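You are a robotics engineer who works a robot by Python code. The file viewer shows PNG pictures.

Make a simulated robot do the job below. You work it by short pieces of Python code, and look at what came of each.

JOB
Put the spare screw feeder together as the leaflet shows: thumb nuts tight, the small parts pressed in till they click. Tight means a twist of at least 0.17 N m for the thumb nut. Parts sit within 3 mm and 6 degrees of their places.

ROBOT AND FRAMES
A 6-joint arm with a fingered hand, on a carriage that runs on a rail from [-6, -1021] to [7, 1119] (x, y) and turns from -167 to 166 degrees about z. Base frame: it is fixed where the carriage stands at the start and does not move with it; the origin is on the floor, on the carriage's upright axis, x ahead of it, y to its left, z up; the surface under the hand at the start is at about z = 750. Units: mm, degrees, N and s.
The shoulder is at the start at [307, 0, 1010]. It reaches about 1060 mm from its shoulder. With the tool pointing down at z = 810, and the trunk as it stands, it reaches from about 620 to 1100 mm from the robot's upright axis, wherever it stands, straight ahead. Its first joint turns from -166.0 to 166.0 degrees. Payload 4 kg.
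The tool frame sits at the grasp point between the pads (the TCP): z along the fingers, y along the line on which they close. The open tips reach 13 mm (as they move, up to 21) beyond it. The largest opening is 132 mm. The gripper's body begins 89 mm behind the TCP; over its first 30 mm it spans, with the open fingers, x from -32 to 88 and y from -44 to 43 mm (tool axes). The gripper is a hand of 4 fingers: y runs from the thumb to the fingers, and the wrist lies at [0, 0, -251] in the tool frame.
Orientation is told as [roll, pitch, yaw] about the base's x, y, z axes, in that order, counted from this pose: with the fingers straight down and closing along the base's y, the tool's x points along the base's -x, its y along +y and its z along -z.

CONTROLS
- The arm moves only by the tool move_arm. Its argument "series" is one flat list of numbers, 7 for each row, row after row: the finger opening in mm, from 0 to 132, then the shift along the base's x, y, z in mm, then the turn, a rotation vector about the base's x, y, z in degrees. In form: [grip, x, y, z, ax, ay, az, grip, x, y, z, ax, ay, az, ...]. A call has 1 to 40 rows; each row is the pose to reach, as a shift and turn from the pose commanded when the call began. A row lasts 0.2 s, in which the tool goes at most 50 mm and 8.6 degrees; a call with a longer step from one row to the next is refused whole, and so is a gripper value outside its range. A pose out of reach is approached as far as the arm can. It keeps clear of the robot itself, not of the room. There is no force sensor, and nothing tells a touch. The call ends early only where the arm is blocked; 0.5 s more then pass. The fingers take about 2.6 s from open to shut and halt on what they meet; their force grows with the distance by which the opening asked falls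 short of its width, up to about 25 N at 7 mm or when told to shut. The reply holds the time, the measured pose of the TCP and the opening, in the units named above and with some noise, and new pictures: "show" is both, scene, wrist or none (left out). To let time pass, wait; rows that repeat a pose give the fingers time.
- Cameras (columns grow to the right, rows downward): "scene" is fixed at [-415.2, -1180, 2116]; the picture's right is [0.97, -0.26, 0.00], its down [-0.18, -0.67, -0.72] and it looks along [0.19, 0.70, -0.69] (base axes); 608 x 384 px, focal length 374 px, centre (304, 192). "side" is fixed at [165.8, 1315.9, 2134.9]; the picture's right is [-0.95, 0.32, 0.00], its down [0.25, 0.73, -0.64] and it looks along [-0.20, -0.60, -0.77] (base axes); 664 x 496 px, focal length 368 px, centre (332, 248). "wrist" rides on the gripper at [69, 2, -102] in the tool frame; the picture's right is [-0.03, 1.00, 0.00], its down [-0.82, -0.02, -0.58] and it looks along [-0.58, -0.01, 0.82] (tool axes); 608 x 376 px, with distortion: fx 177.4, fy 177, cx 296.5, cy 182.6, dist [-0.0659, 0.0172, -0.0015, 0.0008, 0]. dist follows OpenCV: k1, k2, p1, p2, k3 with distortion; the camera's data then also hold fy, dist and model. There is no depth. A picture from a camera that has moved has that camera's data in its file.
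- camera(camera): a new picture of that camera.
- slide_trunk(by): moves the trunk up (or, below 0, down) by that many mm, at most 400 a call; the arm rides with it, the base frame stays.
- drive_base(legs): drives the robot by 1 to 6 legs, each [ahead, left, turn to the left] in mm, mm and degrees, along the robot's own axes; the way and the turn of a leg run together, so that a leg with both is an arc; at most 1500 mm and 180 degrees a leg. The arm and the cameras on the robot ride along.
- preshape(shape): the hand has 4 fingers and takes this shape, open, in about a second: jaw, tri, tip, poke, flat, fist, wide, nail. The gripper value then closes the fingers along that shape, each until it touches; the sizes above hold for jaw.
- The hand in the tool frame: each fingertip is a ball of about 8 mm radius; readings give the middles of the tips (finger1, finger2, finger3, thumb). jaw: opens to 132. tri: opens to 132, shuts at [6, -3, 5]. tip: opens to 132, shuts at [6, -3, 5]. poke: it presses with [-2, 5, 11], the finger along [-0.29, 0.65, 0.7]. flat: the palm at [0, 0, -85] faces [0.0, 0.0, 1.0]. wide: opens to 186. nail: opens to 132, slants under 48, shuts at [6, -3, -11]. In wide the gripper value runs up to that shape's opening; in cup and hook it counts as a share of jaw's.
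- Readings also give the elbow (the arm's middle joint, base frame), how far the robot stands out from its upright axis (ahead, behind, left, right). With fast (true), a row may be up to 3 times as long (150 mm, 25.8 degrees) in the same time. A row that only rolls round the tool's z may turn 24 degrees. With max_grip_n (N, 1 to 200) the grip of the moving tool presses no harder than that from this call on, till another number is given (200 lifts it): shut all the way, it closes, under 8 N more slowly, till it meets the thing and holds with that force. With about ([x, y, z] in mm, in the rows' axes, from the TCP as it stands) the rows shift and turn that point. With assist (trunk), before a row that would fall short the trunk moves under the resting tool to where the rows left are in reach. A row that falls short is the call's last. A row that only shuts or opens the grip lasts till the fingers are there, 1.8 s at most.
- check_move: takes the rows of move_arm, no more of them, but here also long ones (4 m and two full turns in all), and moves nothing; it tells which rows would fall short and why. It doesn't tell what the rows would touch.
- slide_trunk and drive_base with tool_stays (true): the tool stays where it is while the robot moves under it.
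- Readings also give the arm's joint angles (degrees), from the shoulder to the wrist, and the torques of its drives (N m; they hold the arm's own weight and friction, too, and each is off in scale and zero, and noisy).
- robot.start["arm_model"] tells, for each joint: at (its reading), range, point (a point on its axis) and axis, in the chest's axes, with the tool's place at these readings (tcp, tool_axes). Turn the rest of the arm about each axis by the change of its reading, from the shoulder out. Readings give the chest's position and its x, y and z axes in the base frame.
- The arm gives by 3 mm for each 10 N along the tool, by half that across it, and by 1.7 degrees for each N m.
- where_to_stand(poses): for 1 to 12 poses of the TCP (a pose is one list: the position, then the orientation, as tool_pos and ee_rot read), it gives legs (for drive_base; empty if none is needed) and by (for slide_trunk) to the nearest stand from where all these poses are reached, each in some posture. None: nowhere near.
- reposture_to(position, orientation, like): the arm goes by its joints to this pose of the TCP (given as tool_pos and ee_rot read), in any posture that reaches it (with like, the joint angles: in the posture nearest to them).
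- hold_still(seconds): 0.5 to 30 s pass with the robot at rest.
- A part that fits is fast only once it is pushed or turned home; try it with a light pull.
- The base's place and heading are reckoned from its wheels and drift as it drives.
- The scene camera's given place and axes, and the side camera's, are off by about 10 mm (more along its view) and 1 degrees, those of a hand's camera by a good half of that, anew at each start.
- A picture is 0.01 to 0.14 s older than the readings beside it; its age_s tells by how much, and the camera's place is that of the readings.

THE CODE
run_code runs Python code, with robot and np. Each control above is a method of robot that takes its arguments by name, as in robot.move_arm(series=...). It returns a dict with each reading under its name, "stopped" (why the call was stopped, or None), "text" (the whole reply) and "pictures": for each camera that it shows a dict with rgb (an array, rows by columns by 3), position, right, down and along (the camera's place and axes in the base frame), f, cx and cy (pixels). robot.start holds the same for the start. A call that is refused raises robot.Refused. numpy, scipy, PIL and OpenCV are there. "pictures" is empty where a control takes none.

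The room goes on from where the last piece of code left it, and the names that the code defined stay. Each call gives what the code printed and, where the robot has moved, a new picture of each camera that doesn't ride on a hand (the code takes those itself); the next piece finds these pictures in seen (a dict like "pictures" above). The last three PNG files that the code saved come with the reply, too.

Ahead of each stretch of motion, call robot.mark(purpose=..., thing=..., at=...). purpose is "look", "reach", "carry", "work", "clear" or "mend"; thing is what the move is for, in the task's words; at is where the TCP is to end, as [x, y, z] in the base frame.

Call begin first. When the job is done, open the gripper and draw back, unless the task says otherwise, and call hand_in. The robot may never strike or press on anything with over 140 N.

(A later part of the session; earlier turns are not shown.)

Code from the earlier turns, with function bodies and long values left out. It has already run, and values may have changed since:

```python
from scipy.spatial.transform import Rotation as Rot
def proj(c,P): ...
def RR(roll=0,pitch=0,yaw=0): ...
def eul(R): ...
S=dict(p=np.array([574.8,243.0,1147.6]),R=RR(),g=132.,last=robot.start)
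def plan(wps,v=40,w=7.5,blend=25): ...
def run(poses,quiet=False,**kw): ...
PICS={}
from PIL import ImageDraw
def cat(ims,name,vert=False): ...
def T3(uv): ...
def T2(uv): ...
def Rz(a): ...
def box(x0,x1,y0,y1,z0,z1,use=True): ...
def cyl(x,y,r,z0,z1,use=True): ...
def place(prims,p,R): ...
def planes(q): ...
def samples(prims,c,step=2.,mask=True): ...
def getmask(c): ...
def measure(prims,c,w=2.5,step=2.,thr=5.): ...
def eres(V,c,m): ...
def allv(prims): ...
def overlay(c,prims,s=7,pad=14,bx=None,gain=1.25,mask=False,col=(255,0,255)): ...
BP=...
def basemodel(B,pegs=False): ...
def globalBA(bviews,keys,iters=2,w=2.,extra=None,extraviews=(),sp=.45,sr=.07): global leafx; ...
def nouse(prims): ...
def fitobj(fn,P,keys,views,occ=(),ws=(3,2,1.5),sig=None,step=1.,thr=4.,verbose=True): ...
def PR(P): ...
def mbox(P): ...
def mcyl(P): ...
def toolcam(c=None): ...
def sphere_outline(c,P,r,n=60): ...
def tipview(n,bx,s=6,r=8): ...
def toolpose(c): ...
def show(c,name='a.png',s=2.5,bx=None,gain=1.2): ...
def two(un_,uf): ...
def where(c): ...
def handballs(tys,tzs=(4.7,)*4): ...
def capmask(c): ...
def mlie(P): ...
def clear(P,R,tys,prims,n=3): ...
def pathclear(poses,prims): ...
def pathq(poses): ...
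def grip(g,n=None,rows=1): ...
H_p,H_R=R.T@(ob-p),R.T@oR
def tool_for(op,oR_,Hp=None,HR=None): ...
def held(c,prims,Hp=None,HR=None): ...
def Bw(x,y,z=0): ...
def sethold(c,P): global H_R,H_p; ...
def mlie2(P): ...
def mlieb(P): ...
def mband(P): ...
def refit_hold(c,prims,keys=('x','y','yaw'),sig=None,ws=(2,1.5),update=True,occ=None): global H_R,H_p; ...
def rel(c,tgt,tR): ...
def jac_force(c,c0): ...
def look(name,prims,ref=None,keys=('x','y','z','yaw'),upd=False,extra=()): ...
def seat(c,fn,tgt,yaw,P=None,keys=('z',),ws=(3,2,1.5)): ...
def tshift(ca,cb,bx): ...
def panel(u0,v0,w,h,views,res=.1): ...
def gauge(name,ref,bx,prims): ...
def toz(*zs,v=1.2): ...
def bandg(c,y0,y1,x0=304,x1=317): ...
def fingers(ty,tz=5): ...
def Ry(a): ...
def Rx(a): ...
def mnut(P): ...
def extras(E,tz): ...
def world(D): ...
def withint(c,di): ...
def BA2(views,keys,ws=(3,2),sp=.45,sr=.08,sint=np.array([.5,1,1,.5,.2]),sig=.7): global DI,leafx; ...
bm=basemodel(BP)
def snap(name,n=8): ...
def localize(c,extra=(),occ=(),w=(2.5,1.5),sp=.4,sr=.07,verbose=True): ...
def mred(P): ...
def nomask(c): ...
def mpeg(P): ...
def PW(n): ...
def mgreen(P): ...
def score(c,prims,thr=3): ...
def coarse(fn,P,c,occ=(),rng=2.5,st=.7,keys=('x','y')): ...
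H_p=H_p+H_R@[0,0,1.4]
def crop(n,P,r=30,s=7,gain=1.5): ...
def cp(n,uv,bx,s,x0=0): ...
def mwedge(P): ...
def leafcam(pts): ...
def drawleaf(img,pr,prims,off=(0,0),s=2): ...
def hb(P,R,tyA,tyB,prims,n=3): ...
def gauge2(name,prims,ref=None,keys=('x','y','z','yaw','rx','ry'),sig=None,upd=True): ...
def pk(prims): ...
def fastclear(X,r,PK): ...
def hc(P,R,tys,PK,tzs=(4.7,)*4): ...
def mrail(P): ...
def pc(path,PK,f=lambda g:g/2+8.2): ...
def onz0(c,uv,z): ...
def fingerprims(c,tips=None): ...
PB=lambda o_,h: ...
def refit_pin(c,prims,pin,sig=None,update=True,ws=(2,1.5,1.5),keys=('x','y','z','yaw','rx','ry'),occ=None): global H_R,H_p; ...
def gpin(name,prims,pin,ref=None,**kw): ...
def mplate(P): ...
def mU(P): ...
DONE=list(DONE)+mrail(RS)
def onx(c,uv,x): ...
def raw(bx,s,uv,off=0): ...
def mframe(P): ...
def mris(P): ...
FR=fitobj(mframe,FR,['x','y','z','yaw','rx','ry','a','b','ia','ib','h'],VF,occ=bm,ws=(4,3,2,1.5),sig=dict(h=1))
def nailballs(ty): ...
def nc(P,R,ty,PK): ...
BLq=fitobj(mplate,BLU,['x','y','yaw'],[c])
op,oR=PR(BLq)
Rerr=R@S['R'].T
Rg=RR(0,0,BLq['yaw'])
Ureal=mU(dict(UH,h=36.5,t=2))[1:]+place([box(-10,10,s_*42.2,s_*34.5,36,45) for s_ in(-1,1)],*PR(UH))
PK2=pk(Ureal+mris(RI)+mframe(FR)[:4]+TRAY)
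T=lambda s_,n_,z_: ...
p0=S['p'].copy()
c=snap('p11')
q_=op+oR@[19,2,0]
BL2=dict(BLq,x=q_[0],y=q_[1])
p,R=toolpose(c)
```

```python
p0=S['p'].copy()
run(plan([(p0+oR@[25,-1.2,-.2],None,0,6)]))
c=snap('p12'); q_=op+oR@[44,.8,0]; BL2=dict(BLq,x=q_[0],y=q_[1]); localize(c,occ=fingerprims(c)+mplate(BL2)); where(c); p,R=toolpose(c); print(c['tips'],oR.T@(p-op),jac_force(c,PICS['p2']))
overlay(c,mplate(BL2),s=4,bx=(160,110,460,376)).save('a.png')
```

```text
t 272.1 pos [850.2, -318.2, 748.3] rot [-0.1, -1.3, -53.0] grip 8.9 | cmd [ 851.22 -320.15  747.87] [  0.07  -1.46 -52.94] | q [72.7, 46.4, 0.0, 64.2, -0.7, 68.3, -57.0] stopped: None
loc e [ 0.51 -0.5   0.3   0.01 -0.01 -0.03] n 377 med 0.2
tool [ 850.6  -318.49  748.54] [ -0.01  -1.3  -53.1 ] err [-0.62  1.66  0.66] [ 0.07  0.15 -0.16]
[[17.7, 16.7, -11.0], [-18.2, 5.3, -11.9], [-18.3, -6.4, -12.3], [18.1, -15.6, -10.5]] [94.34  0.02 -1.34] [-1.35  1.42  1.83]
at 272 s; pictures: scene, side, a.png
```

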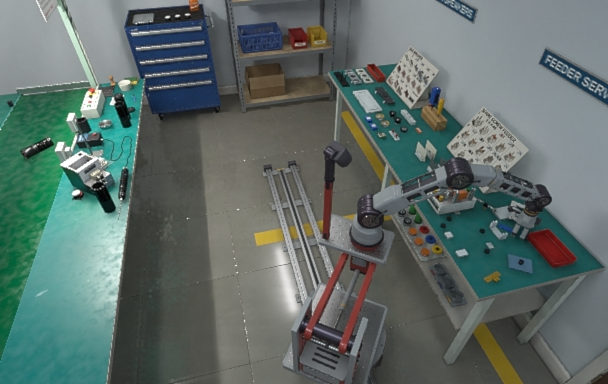

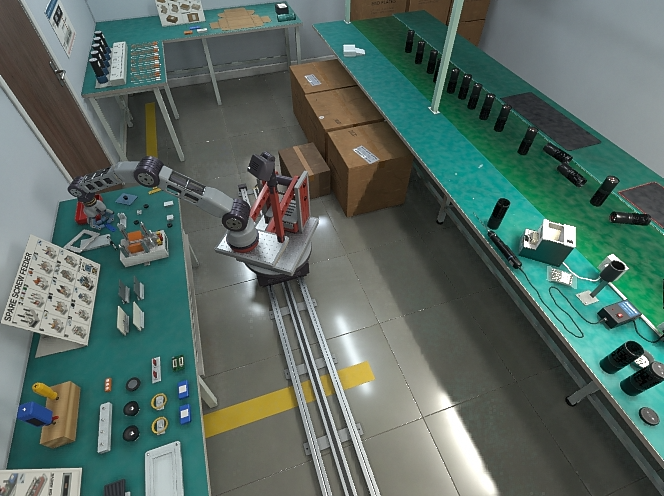

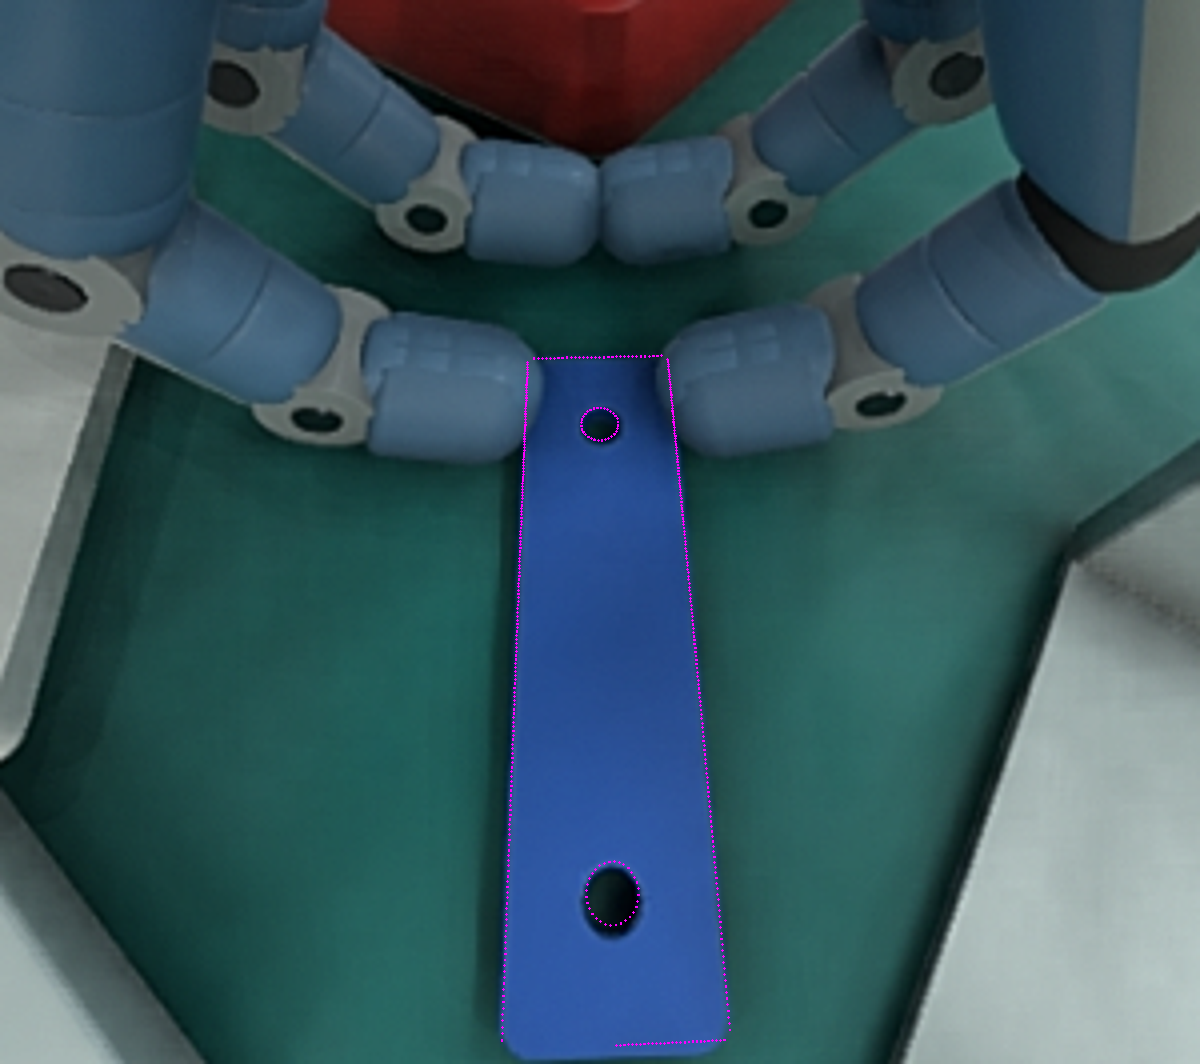

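```python
grip(32)
c=snap('p13'); localize(c,occ=fingerprims(c)+mplate(BL2)); p,R=toolpose(c); err=p-S['p']
BL5=fitobj(mplate,dict(BL2,a=81),['x','y','yaw'],[c],occ=fingerprims(c),ws=(3,2,1.5)); op5,oR5=PR(BL5); print(oR.T@(op5-op),err)
err=np.array([.3,1.,-1.2]); Rg=RR(0,0,BL5['yaw']); Rc_=Rerr.T@Rg; T=lambda s_,n_,z_: op5+oR5@[s_,n_,z_]-err
path=plan([(T(46,0,9),None,32,5),(T(12,0,10),Rc_,32,12),(T(6,0,5),Rc_,32,4)]); print([nc(a_+err,Rg,24,PK2)[:2] for a_,b_,g_ in path],nc(T(6,0,-4)+err,Rg,24,PK2))
robot.mark(purpose='reach',thing='blue plate',at=(T(6,0,-4)+err).tolist())
run(path)
c=snap('p14'); localize(c,occ=fingerprims(c)+mplate(BL5)); where(c); p,R=toolpose(c)
BL6=fitobj(mplate,BL5,['x','y','yaw'],[c],occ=fingerprims(c),ws=(3,2,1.5)); op5,oR5=PR(BL6); print(c['tips'],oR5.T@(p-op5))
overlay(c,mplate(BL6),s=4,bx=(160,110,460,376)).save('a.png')
```

```text
t 273.6 pos [850.6, -318.6, 747.8] rot [0.0, -1.4, -53.2] grip 41.1 | cmd [ 851.22 -320.15  747.87] [  0.07  -1.46 -52.94] | q [72.7, 46.5, 0.0, 64.2, -0.8, 68.2, -57.0] stopped: None
tips [[17.9, 25.1, -11.0], [-17.4, 22.9, -11.7], [-17.5, -23.6, -11.1], [18.5, -31.3, -11.2]]
loc e [ 1.19 -0.67  0.7  -0.    0.25  0.  ] n 490 med 0.31
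x=821.19(0.02) y=-278.02(0.03) yaw=-53.37(0.04) | n 472 med 0.23
[44.32  0.81  0.  ] [0.15 0.55 0.39]
[(12.6, 1), (12.7, 1), (11.7, 1), (5.8, 1), (2.9, 2), (6.2, 2), (7.5, 2), (8.1, 5)] (3.9, 5, [18.0, 49.0, -30.0])
t 275.5 pos [823.9, -282.1, 754.2] rot [-0.1, -0.1, -53.0] grip 31.5 | cmd [ 824.47 -283.84  756.07] [  0.07  -0.26 -53.23] | q [70.9, 41.1, 0.0, 73.4, -0.2, 65.5, -55.3] stopped: None
loc e [ 1.45 -0.69 -0.57 -0.02 -0.08 -0.07] n 642 med 0.14
tool [ 825.57 -282.8   753.44] [ -0.03  -0.13 -53.06] err [ 1.11  1.04 -2.63] [0.04 0.15 0.17]
x=822.40(0.04) y=-277.04(0.05) yaw=-53.36(0.05) | n 380 med 0.15
[[18.1, 23.8, -10.8], [-17.7, 23.9, -10.4], [-17.5, -23.6, -11.1], [18.0, -23.5, -11.4]] [ 6.51 -0.88  3.57]
at 276 s; pictures: scene, side, a.png
```

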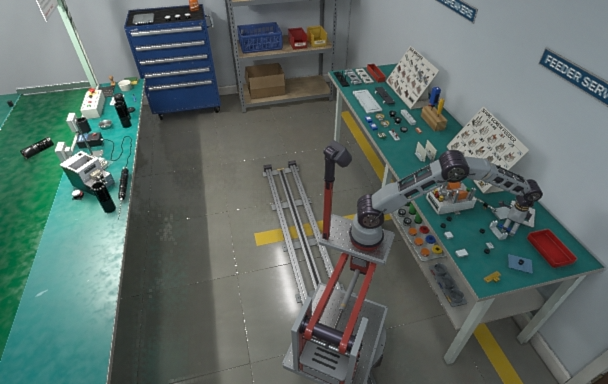

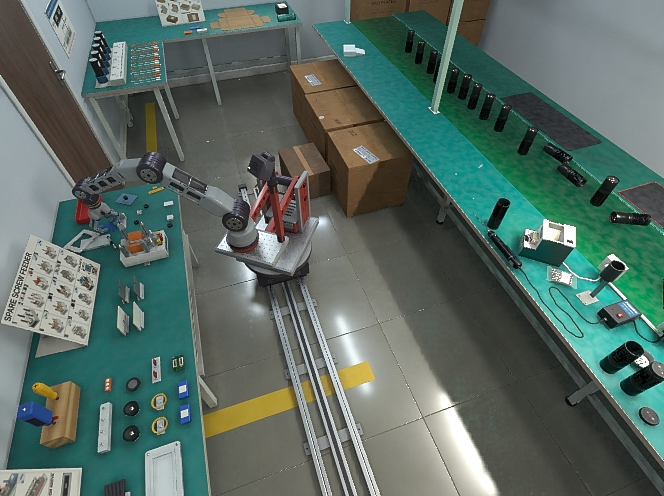

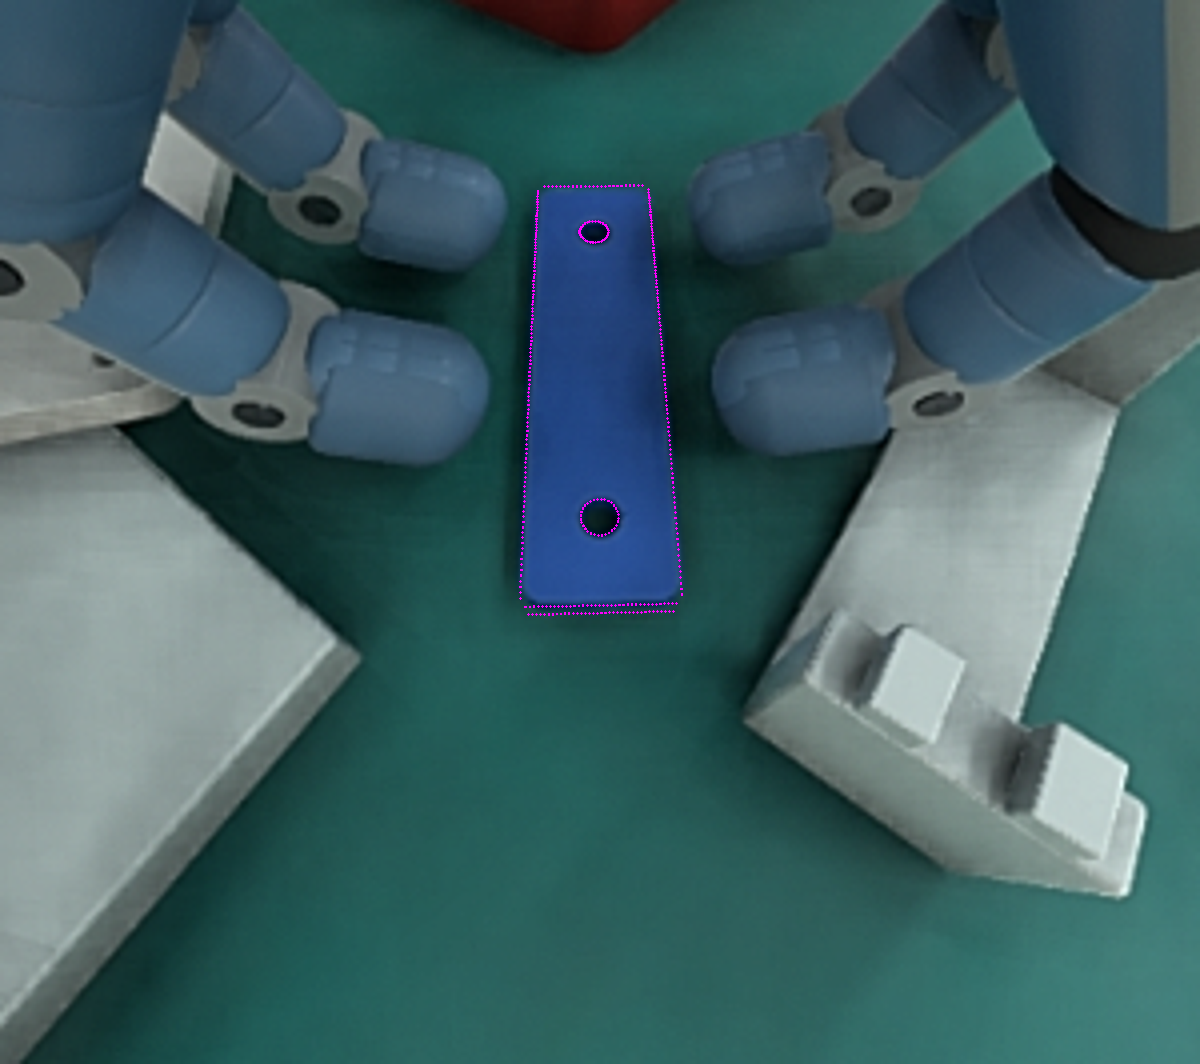

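```python
c0=c; p0=S['p'].copy()
run(plan([(p0+oR5@[0,.6,-5],None,32,2.5),(p0+oR5@[0,.6,-13.3],None,32,2.1)]),quiet=True)
grip(0,5,rows=3)
c=snap('p15'); localize(c,occ=fingerprims(c)+mplate(BL6)); where(c); p,R=toolpose(c); print(c['tips'],oR5.T@(p-op5),jac_force(c,c0))
BL7=fitobj(mplate,dict(BL6,a=80.3),['x','y','yaw'],[c],occ=fingerprims(c),ws=(2,1.5)); sethold(c,BL7)
overlay(c,mplate(BL7),s=6,bx=(220,130,400,290)).save('a.png')
```

```text
t 278.3 pos [824.8, -282.0, 747.5] rot [0.1, -0.3, -53.1] grip 19.0 | cmd [ 824.95 -283.48  742.77] [  0.07  -0.26 -53.23] | q [70.8, 41.5, 0.0, 73.8, -0.1, 64.4, -55.3] stopped: None
tips [[17.6, 16.4, -10.6], [-17.8, 16.7, -10.8], [-18.6, -16.5, -11.3], [17.6, -18.3, -10.8]]
loc e [ 1.05 -0.66 -0.52  0.01  0.06 -0.12] n 561 med 0.27
tool [ 825.62 -282.26  746.8 ] [  0.05  -0.26 -53.21] err [0.67 1.22 4.03] [-0.01  0.01  0.02]
[[17.6, 16.4, -10.6], [-17.8, 16.7, -10.8], [-18.6, -16.5, -11.3], [17.6, -18.3, -10.8]] [ 6.11 -0.52 -3.07] [ 1.4   0.43 10.91]
x=821.56(0.04) y=-277.29(0.04) yaw=-52.89(0.07) | n 232 med 0.15
hold [ 6.4  -0.27 -3.1 ] [ 0.05  0.26 -0.32]
at 278 s; pictures: scene, side, a.png
```

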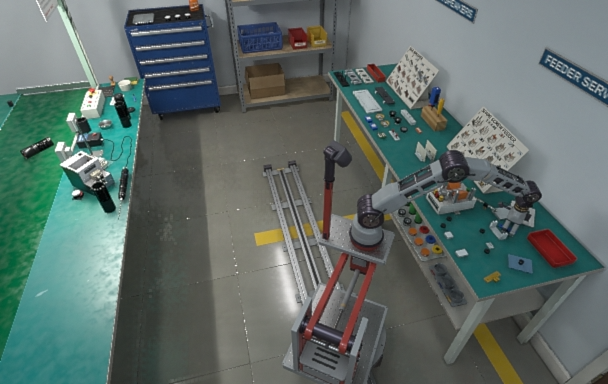

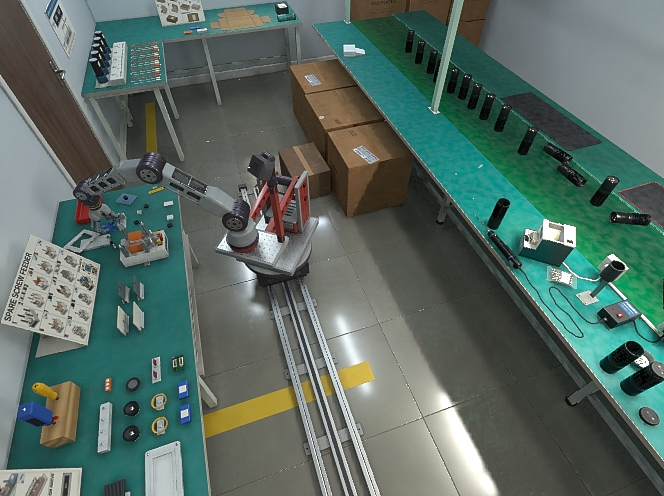

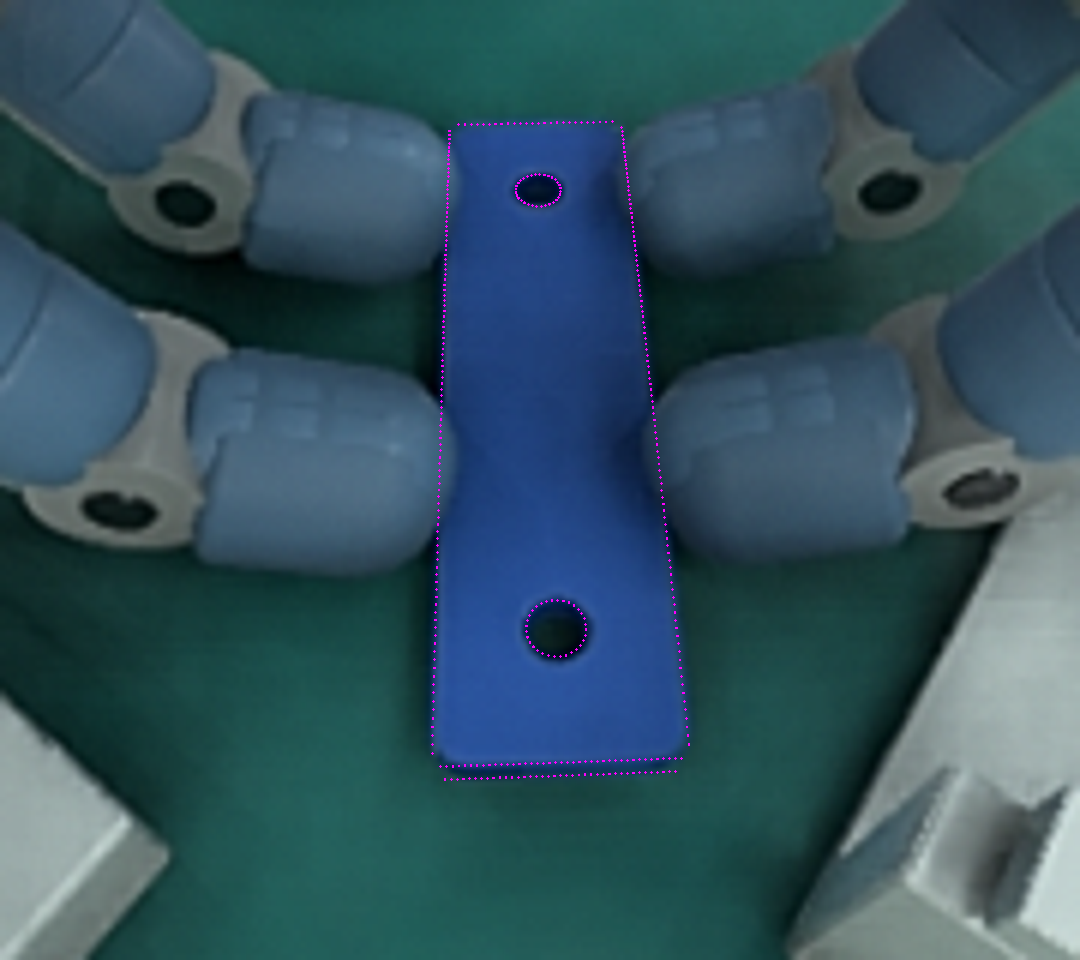

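```python
BLM=mplate(dict(BL7,x=0,y=0,z=0,yaw=0)); p0=S['p'].copy()
robot.mark(purpose='carry',thing='blue plate',at=Bw(-52,-6,28).tolist())
run(plan([(p0+[0,0,16],None,0,8)]))
c=snap('p16'); print(c['tips'],toolpose(c)[0])
overlay(c,held(c,BLM),s=6,bx=(220,130,400,290)).save('a.png')
```

```text
t 279.1 pos [825.4, -282.7, 757.8] rot [0.0, -0.2, -53.1] grip 18.0 | cmd [ 824.95 -283.48  758.77] [  0.07  -0.26 -53.23] | q [70.8, 41.0, 0.0, 73.0, -0.1, 65.9, -55.2] stopped: None
[[18.2, 15.6, -11.7], [-17.5, 15.1, -11.4], [-18.6, -16.5, -11.3], [18.1, -17.5, -12.0]] [ 824.97 -282.02  757.66]
at 279 s; pictures: scene, side, a.png
```

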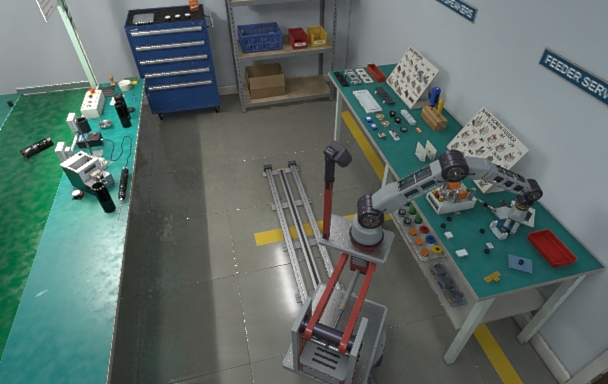

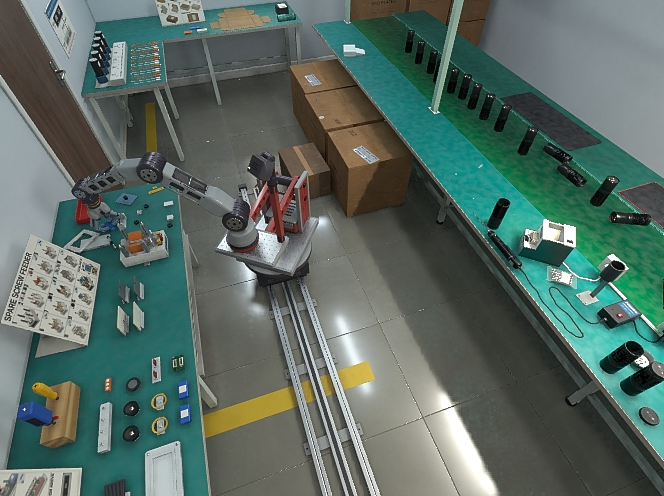

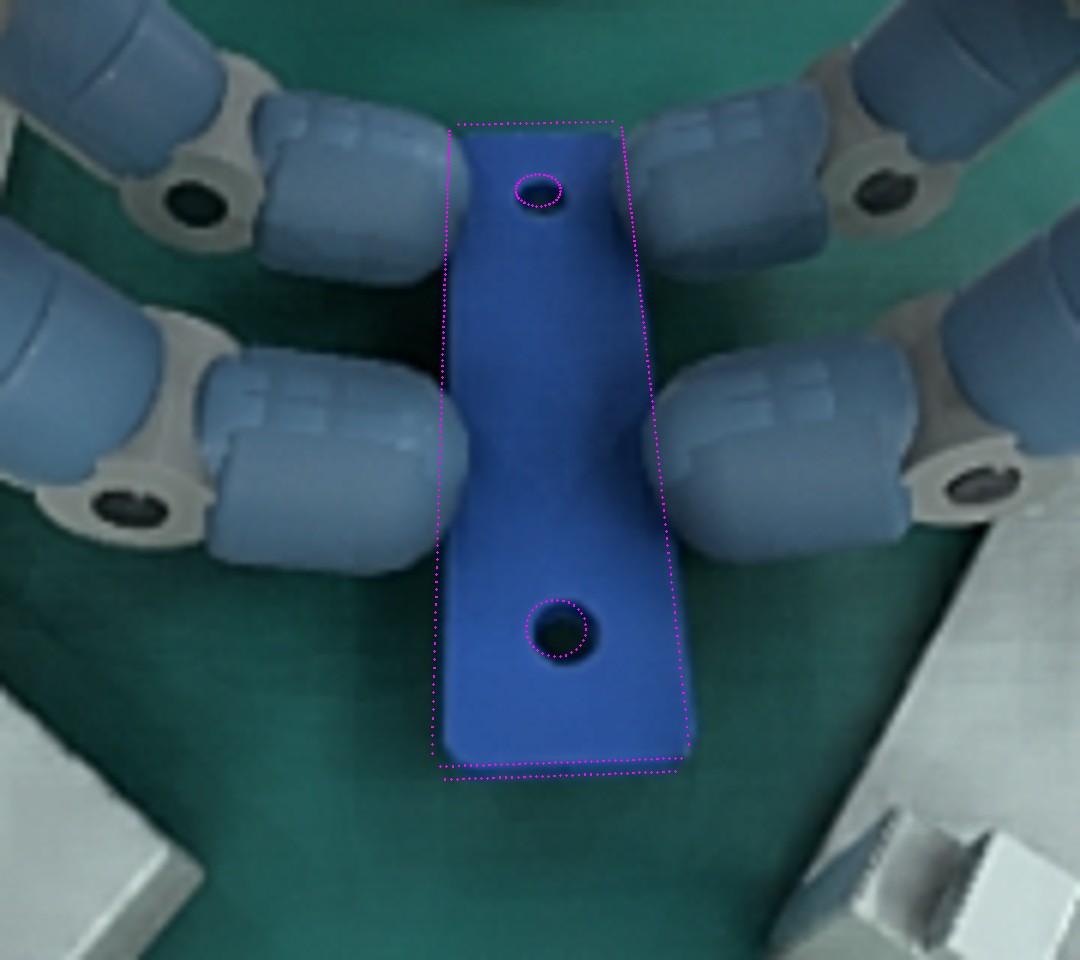

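```python
def refit2(c,prims,keys=('x','y','z','yaw','rx','ry'),update=True,sig=None,ws=(2,1.5,1.5),occ=None,fp=True): return refit_hold(c,prims,keys=keys,sig=sig or dict(z=2,rx=2,ry=2),ws=ws,update=update,occ=(bm+DONE if occ is None else occ)+(tipprims(c) if fp else []))
def tipprims(c):
    p,R=toolpose(c); out=[]
    for t in c['tips']:
        sy=np.sign(t[1]); out+=place([box(t[0]-10.5,t[0]+10.5,t[1]-sy*8.5,t[1]+sy*30,t[2]-(14 if t[2]<-5 else 22),t[2]+6,use=False)],p,R)
    return out
refit2(c,BLM,keys=('x','y','z','yaw'))
r=robot.hold_still(seconds=2); c=snap('p17'); print(c['tips']); refit2(c,BLM,keys=('x','y','z','yaw')); print(H_p)
print(tshift(PICS['p16'],c,(300,222,326,248)),tshift(PICS['p16'],c,(302,150,318,172)))
overlay(c,held(c,BLM),s=6,bx=(220,130,400,290)).save('a.png')
```

```text
x=0.22(0.06) y=-0.56(0.04) z=-1.52(0.11) yaw=0.40(0.08) | n 223 med 0.13
[[18.2, 15.6, -11.7], [-17.5, 15.1, -11.4], [-18.6, -16.5, -11.3], [18.1, -17.5, -12.0]]
x=-0.12(0.06) y=0.02(0.04) z=0.11(0.11) yaw=0.09(0.08) | n 219 med 0.11
[ 6.3  -0.81 -1.69]
[0.04 0.2 ] [-0.12 -0.02]
at 281 s; pictures: scene, side, a.png
```

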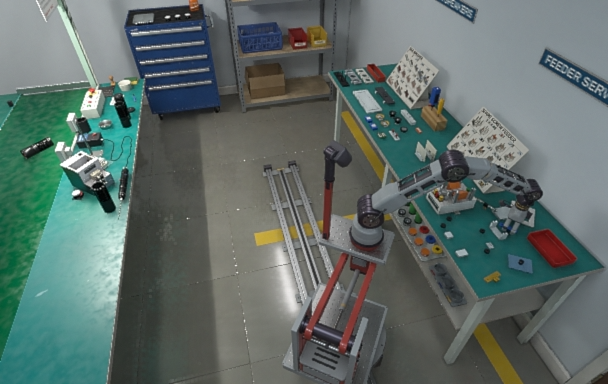

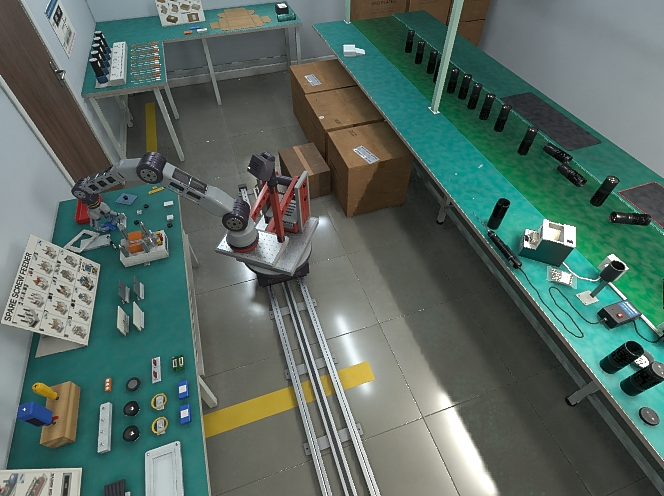

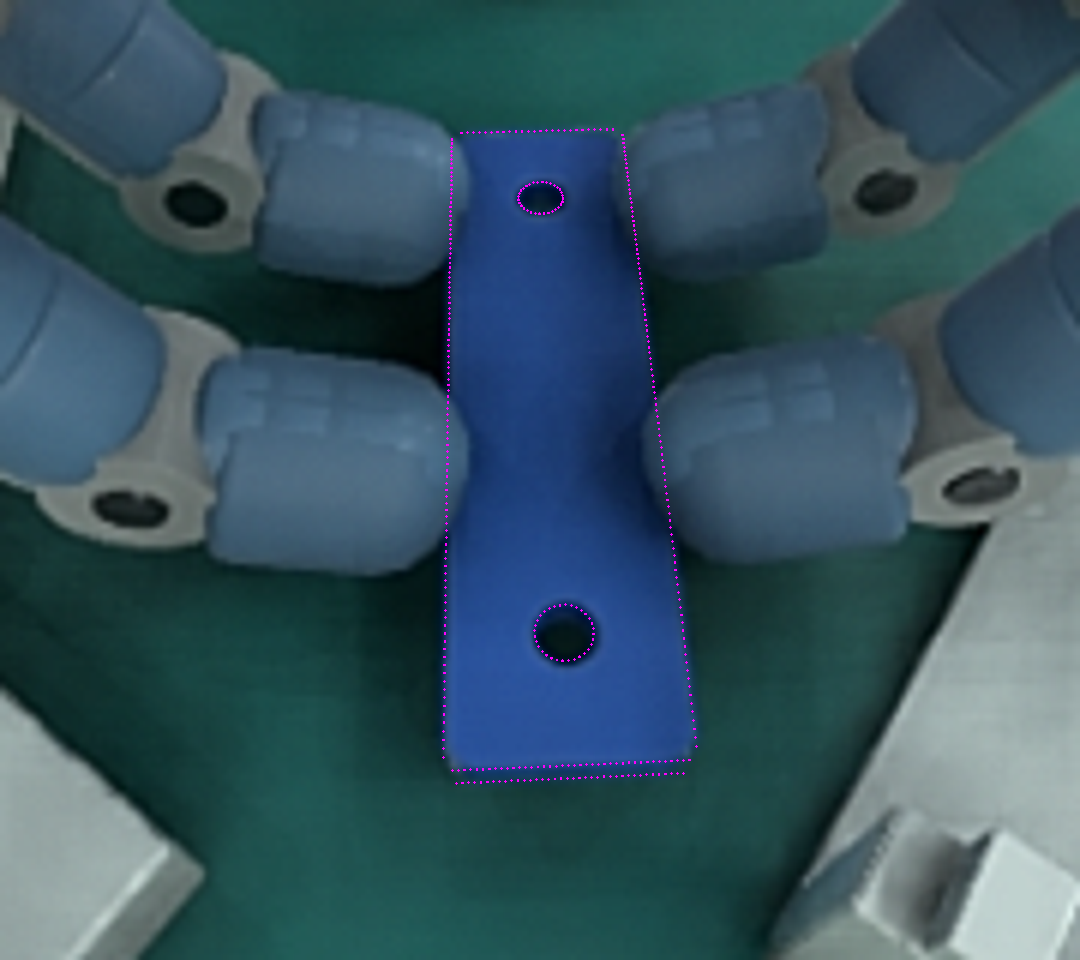

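```python
PKo=pk(bm+DONE)
STL=Bw(-52,28.1,0); STR=Bw(-52,-28.1,0)
tgt=Bw(-52,0,30.3); tR=Rz(BP['yaw']-90); Pt,Rt=tool_for(tgt,tR); print(Pt,eul(Rt))
for dz in(0,3,8,20): print(dz,nc(Pt+[0,0,dz],Rt,17,PKo),nc(Pt+[0,0,dz],Rt,24,PKo))
p0=S['p'].copy()
wps=[(p0+[0,0,16],None,None,6),(p0+[0,0,58],None,None,11),([800,-262,870],RR(0,0,-57),None,16),([720,-180,915],RR(0,0,-70),None,22),([625,-85,917],RR(0,0,-86),None,20),(Pt+[4,-3,72],Rt,None,12),(Pt+[0,0,56],Rt,None,7),(Pt+[0,0,34],Rt,None,5)]
path=plan(wps); PKa=pk(bm+DONE+Ureal+mframe(FR)[:4]); print(len(path),min(nc(a_,b_,17,PKa) for a_,b_,g_ in path))
pts=np.array([[s_,0,2] for s_ in np.linspace(-38,38,15)]); print(min(fastclear(P+(R@H_p)+pts@(R@H_R).T,np.full(15,11.),PKa)[0] for P,R,g in path[:-6]))
run(path)
c=snap('p18'); localize(c,occ=held(c,BLM)+fingerprims(c)); where(c); print(c['tips']); refit2(c,BLM,keys=('x','y','z','yaw')); rel(c,tgt,tR)
overlay(c,held(c,BLM)+bm+DONE+tipprims(c),s=4,bx=(160,80,460,330)).save('a.png')
```

```text
[594.77 -50.49 838.52] [  0.05  -0.26 -91.1 ]
0 (4.8, 42, [18.0, 17.0, -11.0]) (3.6, 40, [-18.0, 41.0, -18.0])
3 (6.2, 34, [-18.0, -17.0, -11.0]) (6.1, 40, [-18.0, 38.0, -17.0])
8 (6.2, 34, [-18.0, -17.0, -11.0]) (10.0, 40, [-18.0, 38.0, -17.0])
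20 (8.5, 34, [-18.0, -17.0, -11.0]) (14.1, 8, [-18.0, 34.0, -15.0])
33 (14.1, 47, [18.0, -49.0, -41.0])
10.913162513623547
t 288.0 pos [594.3, -48.9, 871.0] rot [-0.1, 0.0, -91.2] grip 17.7 | cmd [594.77 -50.49 872.52] [  0.05  -0.26 -91.1 ] | q [49.5, 1.3, 0.0, 115.2, 0.2, 63.6, 4.1] stopped: None
loc e [ 0.73 -0.01 -0.28  0.02 -0.01 -0.  ] n 1358 med 0.25
tool [594.39 -48.77 870.14] [ -0.09   0.1  -91.18] err [-0.38  1.72 -2.38] [ 0.36  0.14 -0.08]
[[18.4, 15.5, -11.9], [-17.5, 15.1, -11.4], [-18.6, -16.5, -11.3], [17.7, -17.9, -11.3]]
x=-0.53(0.08) y=0.10(0.06) z=0.97(0.18) yaw=0.05(0.13) | n 249 med 0.23
part rel target [-0.26  2.24 32.64] rot [ 0.36  0.14 -0.03]
at 288 s; pictures: scene, side, a.png
```

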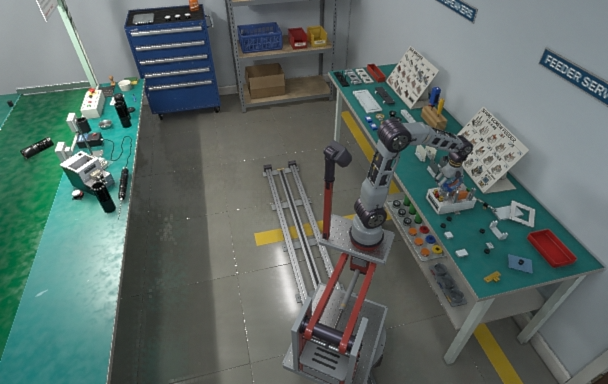

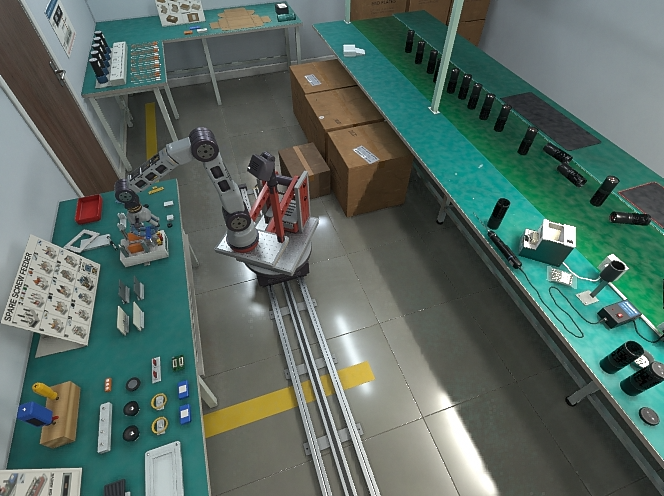

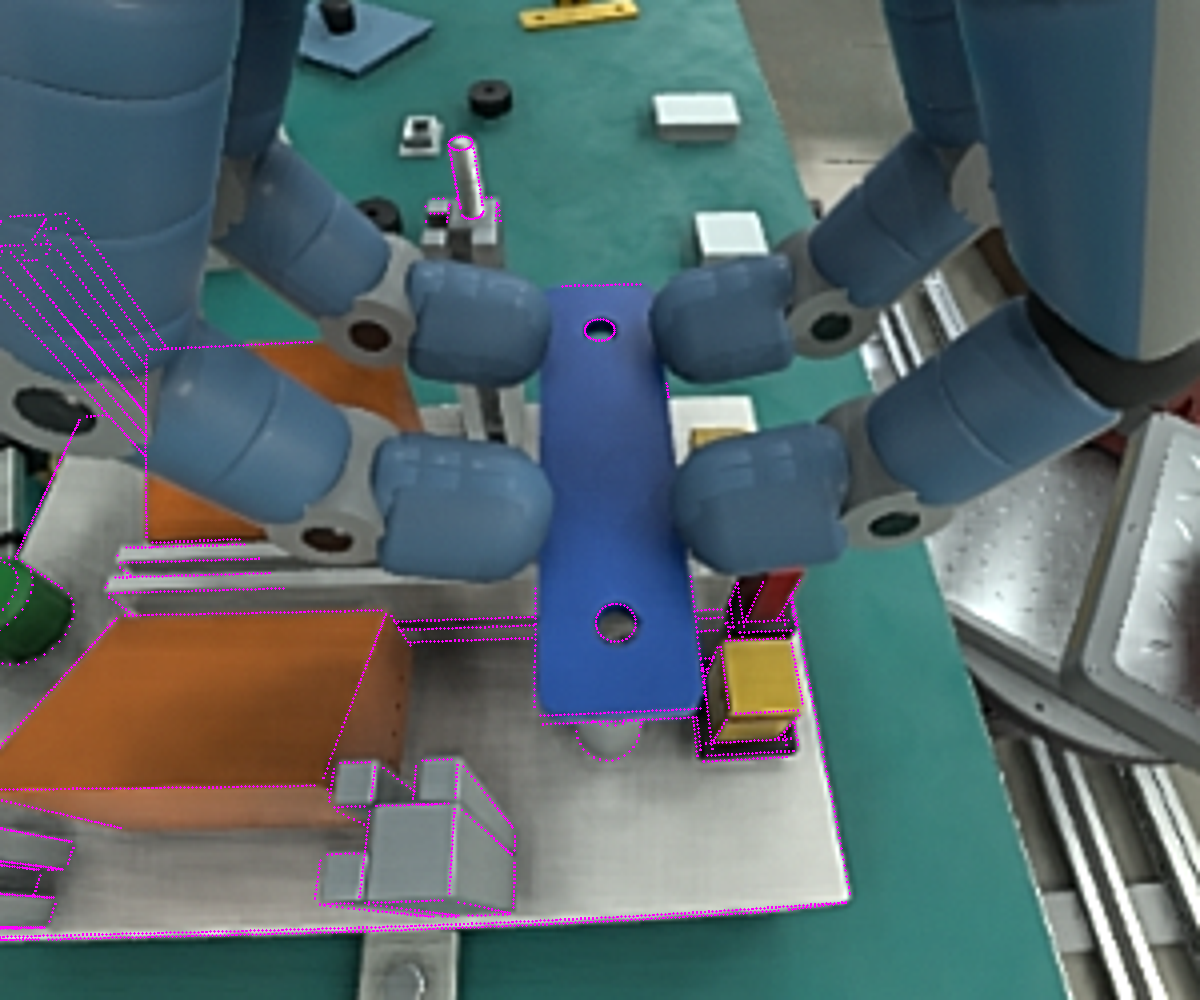

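```python
H_p=H_p+H_R@np.array([.25,0,-.45])
p,R=toolpose(c); err=p-S['p']; Rerr=R@S['R'].T; Pt,Rt=tool_for(tgt,tR); Rc_=Rerr.T@Rt; P0=Pt-err*[1,1,0]; zh=Pt[2]
run(plan([(P0+[0,0,30],Rc_,None,2.5),(P0+[0,0,25],Rc_,None,2)]),quiet=True)
def g3(name,prims,ref=None,keys=('x','y','yaw'),upd=False):
    c=snap(name); localize(c,occ=held(c,prims)+fingerprims(c),verbose=False); P=refit2(c,prims,keys=keys,update=upd)
    p,R=toolpose(c); d=p+R@H_p-tgt; a=np.degrees(Rot.from_matrix(R@H_R@tR.T).as_rotvec())
    print(name,'cmd',round(S['p'][2]-zh,2),'rel',d,'rot',a,'F',jac_force(c,ref) if ref is not None else '',c['tips']); return c,d,a
c5,d,a=g3('p19',BLM,PICS['p18'])
st=[q for i,q in enumerate(bm) if i in(32,34)]
im=overlay(c5,held(c5,BLM),s=9,bx=(275,140,355,275)); dr_=ImageDraw.Draw(im)
for q in st:
    uv=(np.array([607,375])-proj(c5,q['v'][q['n']:])-[275,140]+.5)*9; dr_.line([tuple(x) for x in uv]+[tuple(uv[0])],fill=(0,255,0))
im.save('a.png')
```

```text
x=-0.13(0.05) y=0.02(0.06) yaw=0.12(0.12) | n 240 med 0.26
p19 cmd 25.0 rel [ 0.47  0.48 23.74] rot [-0.12  0.31 -0.1 ] F [-0.08 -0.02  0.02] [[18.4, 15.5, -11.9], [-17.5, 15.1, -11.4], [-18.6, -16.5, -11.3], [17.7, -17.9, -11.3]]
at 289 s; pictures: scene, side, a.png
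```

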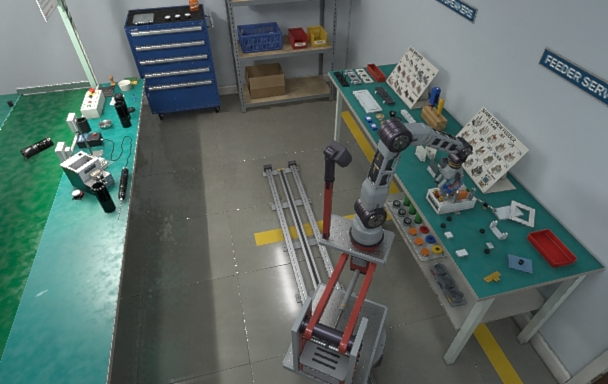

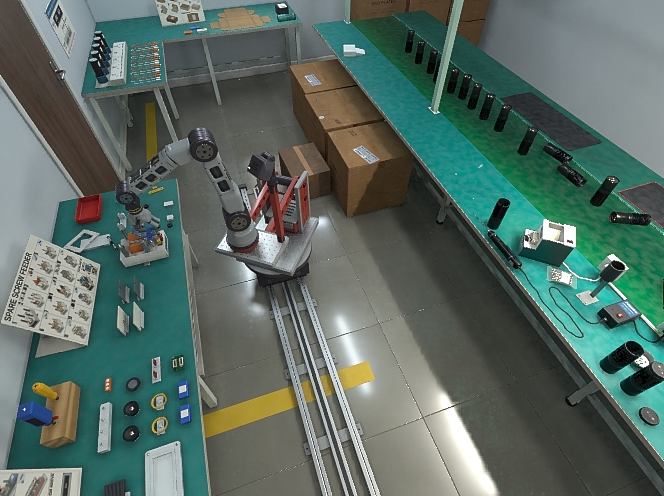

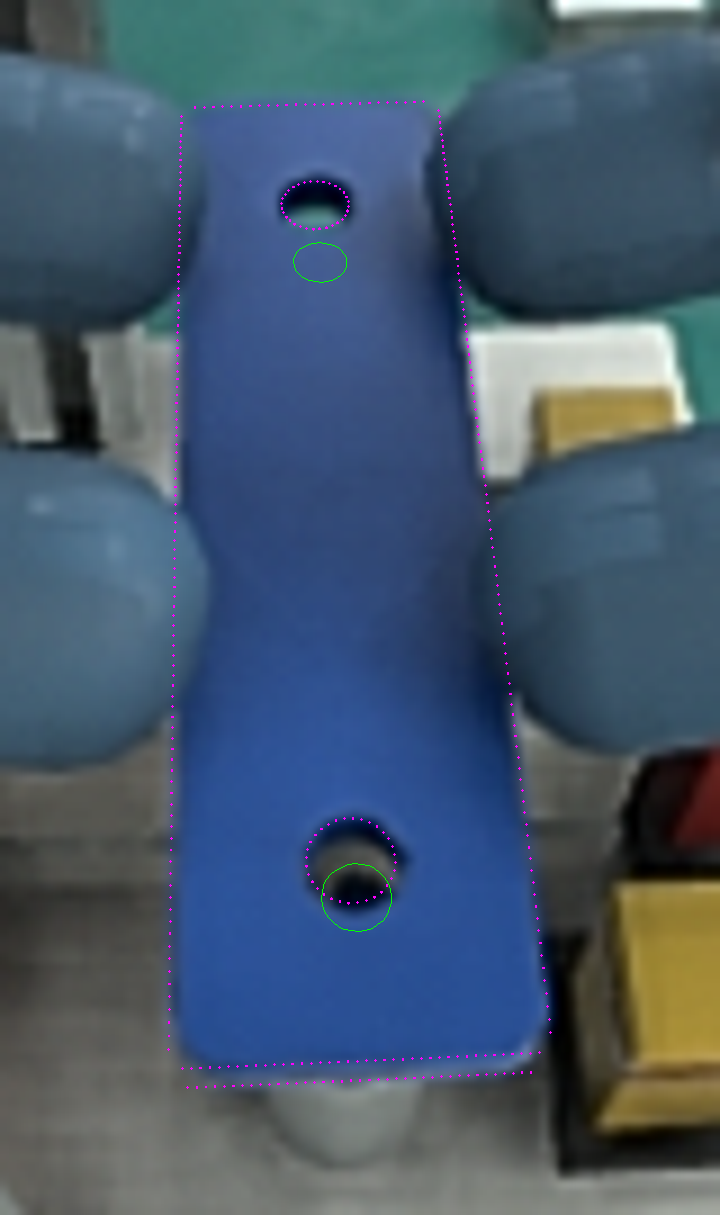

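```python
P0=P0+[-.3,-.4,0]; robot.mark(purpose='work',thing='blue plate',at=[P0[0],P0[1],zh])
toz(17.5,v=1.2); c,d,a=g3('p20',BLM,c5,keys=('x','y','z','yaw'))
overlay(c,held(c,BLM),s=9,bx=(275,140,355,275)).save('a.png')
```

```text
x=-0.04(0.09) y=-0.03(0.07) z=-0.27(0.19) yaw=0.29(0.11) | n 225 med 0.27
p20 cmd 17.5 rel [-0.47 -0.07 15.47] rot [-0.15  0.19 -0.03] F [ 0.17 -0.04  0.63] [[18.4, 15.5, -11.9], [-17.5, 15.1, -11.4], [-18.6, -16.5, -11.3], [17.7, -17.9, -11.3]]
at 291 s; pictures: scene, side, a.png
```

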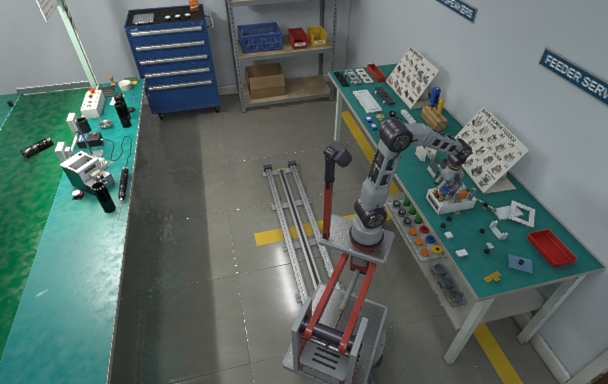

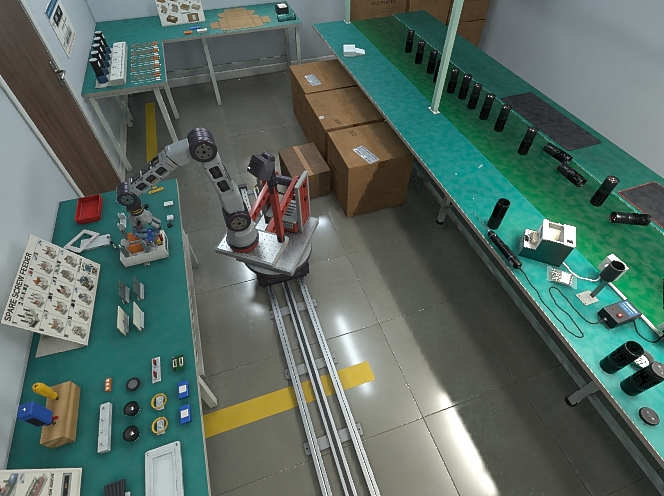

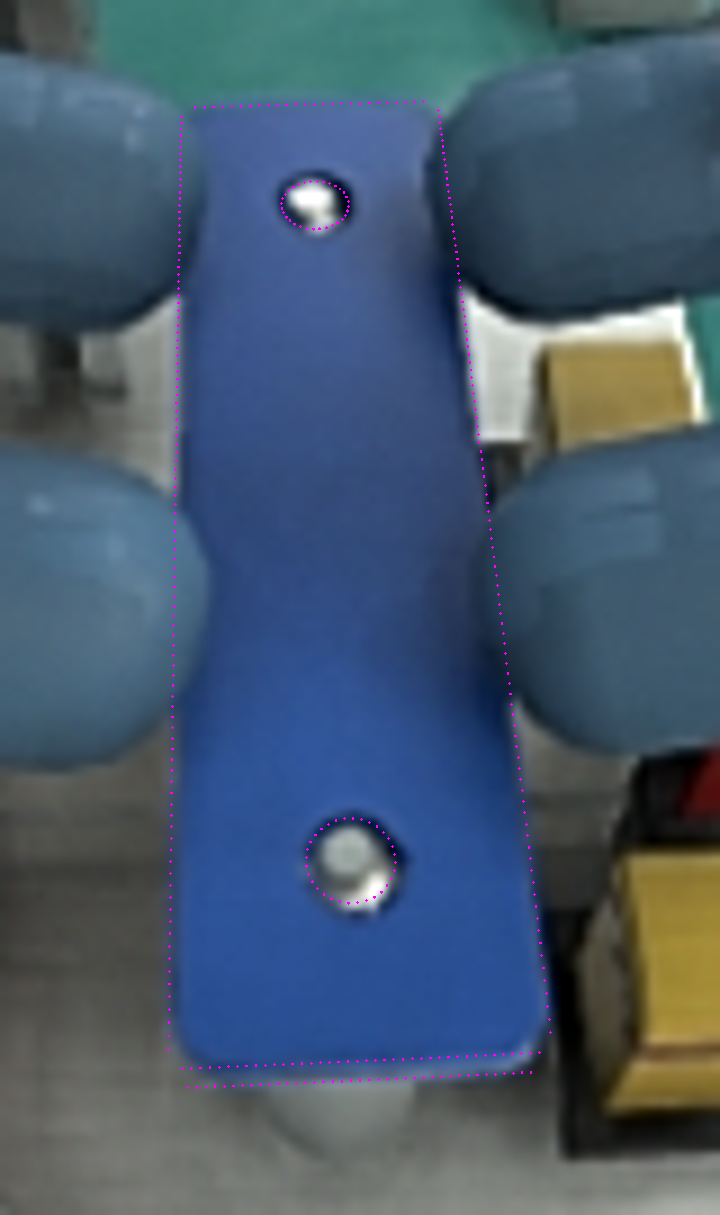

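```python
P0=P0+[.3,0,0]; toz(1.6,v=2.3); c,d,a=g3('p21',BLM,c5,keys=('x','y','z','yaw'))
vs=[]
for v,c_ in PICS.items():
    if not isinstance(c_,dict) or c_['rgb'].shape[0]!=376: continue
    X=np.array([[592.,-496,756]]); dd=np.linalg.norm(X[0]-c_['position']); fw=(X[0]-c_['position'])@np.array(c_['along'])
    uv=np.array([607,375])-proj(c_,X)[0]
    if fw>0.3*dd and 10<uv[0]<598 and 10<uv[1]<366: vs.append((round(dd),v,uv.round().tolist()))
print(sorted(vs)[:14])
ims=[crop(v,[592,-496,756],r=r_,s=250/r_) for v,r_ in(('p1',55),('o4',40),('g1',70),('w4',22),('p18',25),('ra',35))]; cat([cat(ims[:3],None),cat(ims[3:],None)],'a.png',True)
```

```text
x=-0.13(0.09) y=0.26(0.08) z=0.14(0.18) yaw=0.47(0.15) | n 207 med 0.19
p21 cmd 1.6 rel [-0.17 -0.66  0.3 ] rot [-0.19  0.26 -0.07] F [0.41 0.15 0.23] [[18.4, 15.5, -11.9], [-17.5, 15.1, -11.4], [-18.6, -16.5, -11.3], [17.7, -17.9, -11.3]]
[(199, 'g2', [478.0, 183.0]), (199, 'g3', [478.0, 182.0]), (209, 'g1', [460.0, 194.0]), (336, 'r2', [176.0, 48.0]), (336, 'r3', [174.0, 47.0]), (348, 'r1', [186.0, 59.0]), (353, 'y2b', [545.0, 132.0]), (364, 'y2a', [524.0, 147.0]), (372, 'p1', [564.0, 176.0]), (514, 'o4', [52.0, 211.0]), (522, 'o15', [64.0, 215.0]), (534, 'rh', [25.0, 174.0]), (544, 'rm', [115.0, 132.0]), (547, 'p21', [303.0, 72.0])]
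p1 (508, 120, 618, 230)
o4 (12, 171, 92, 251)
g1 (389, 124, 529, 264)
w4 (307, 91, 351, 135)
p18 (278, 56, 328, 106)
ra (593, 57, 663, 127)
at 293 s; pictures: scene, side, a.png
```

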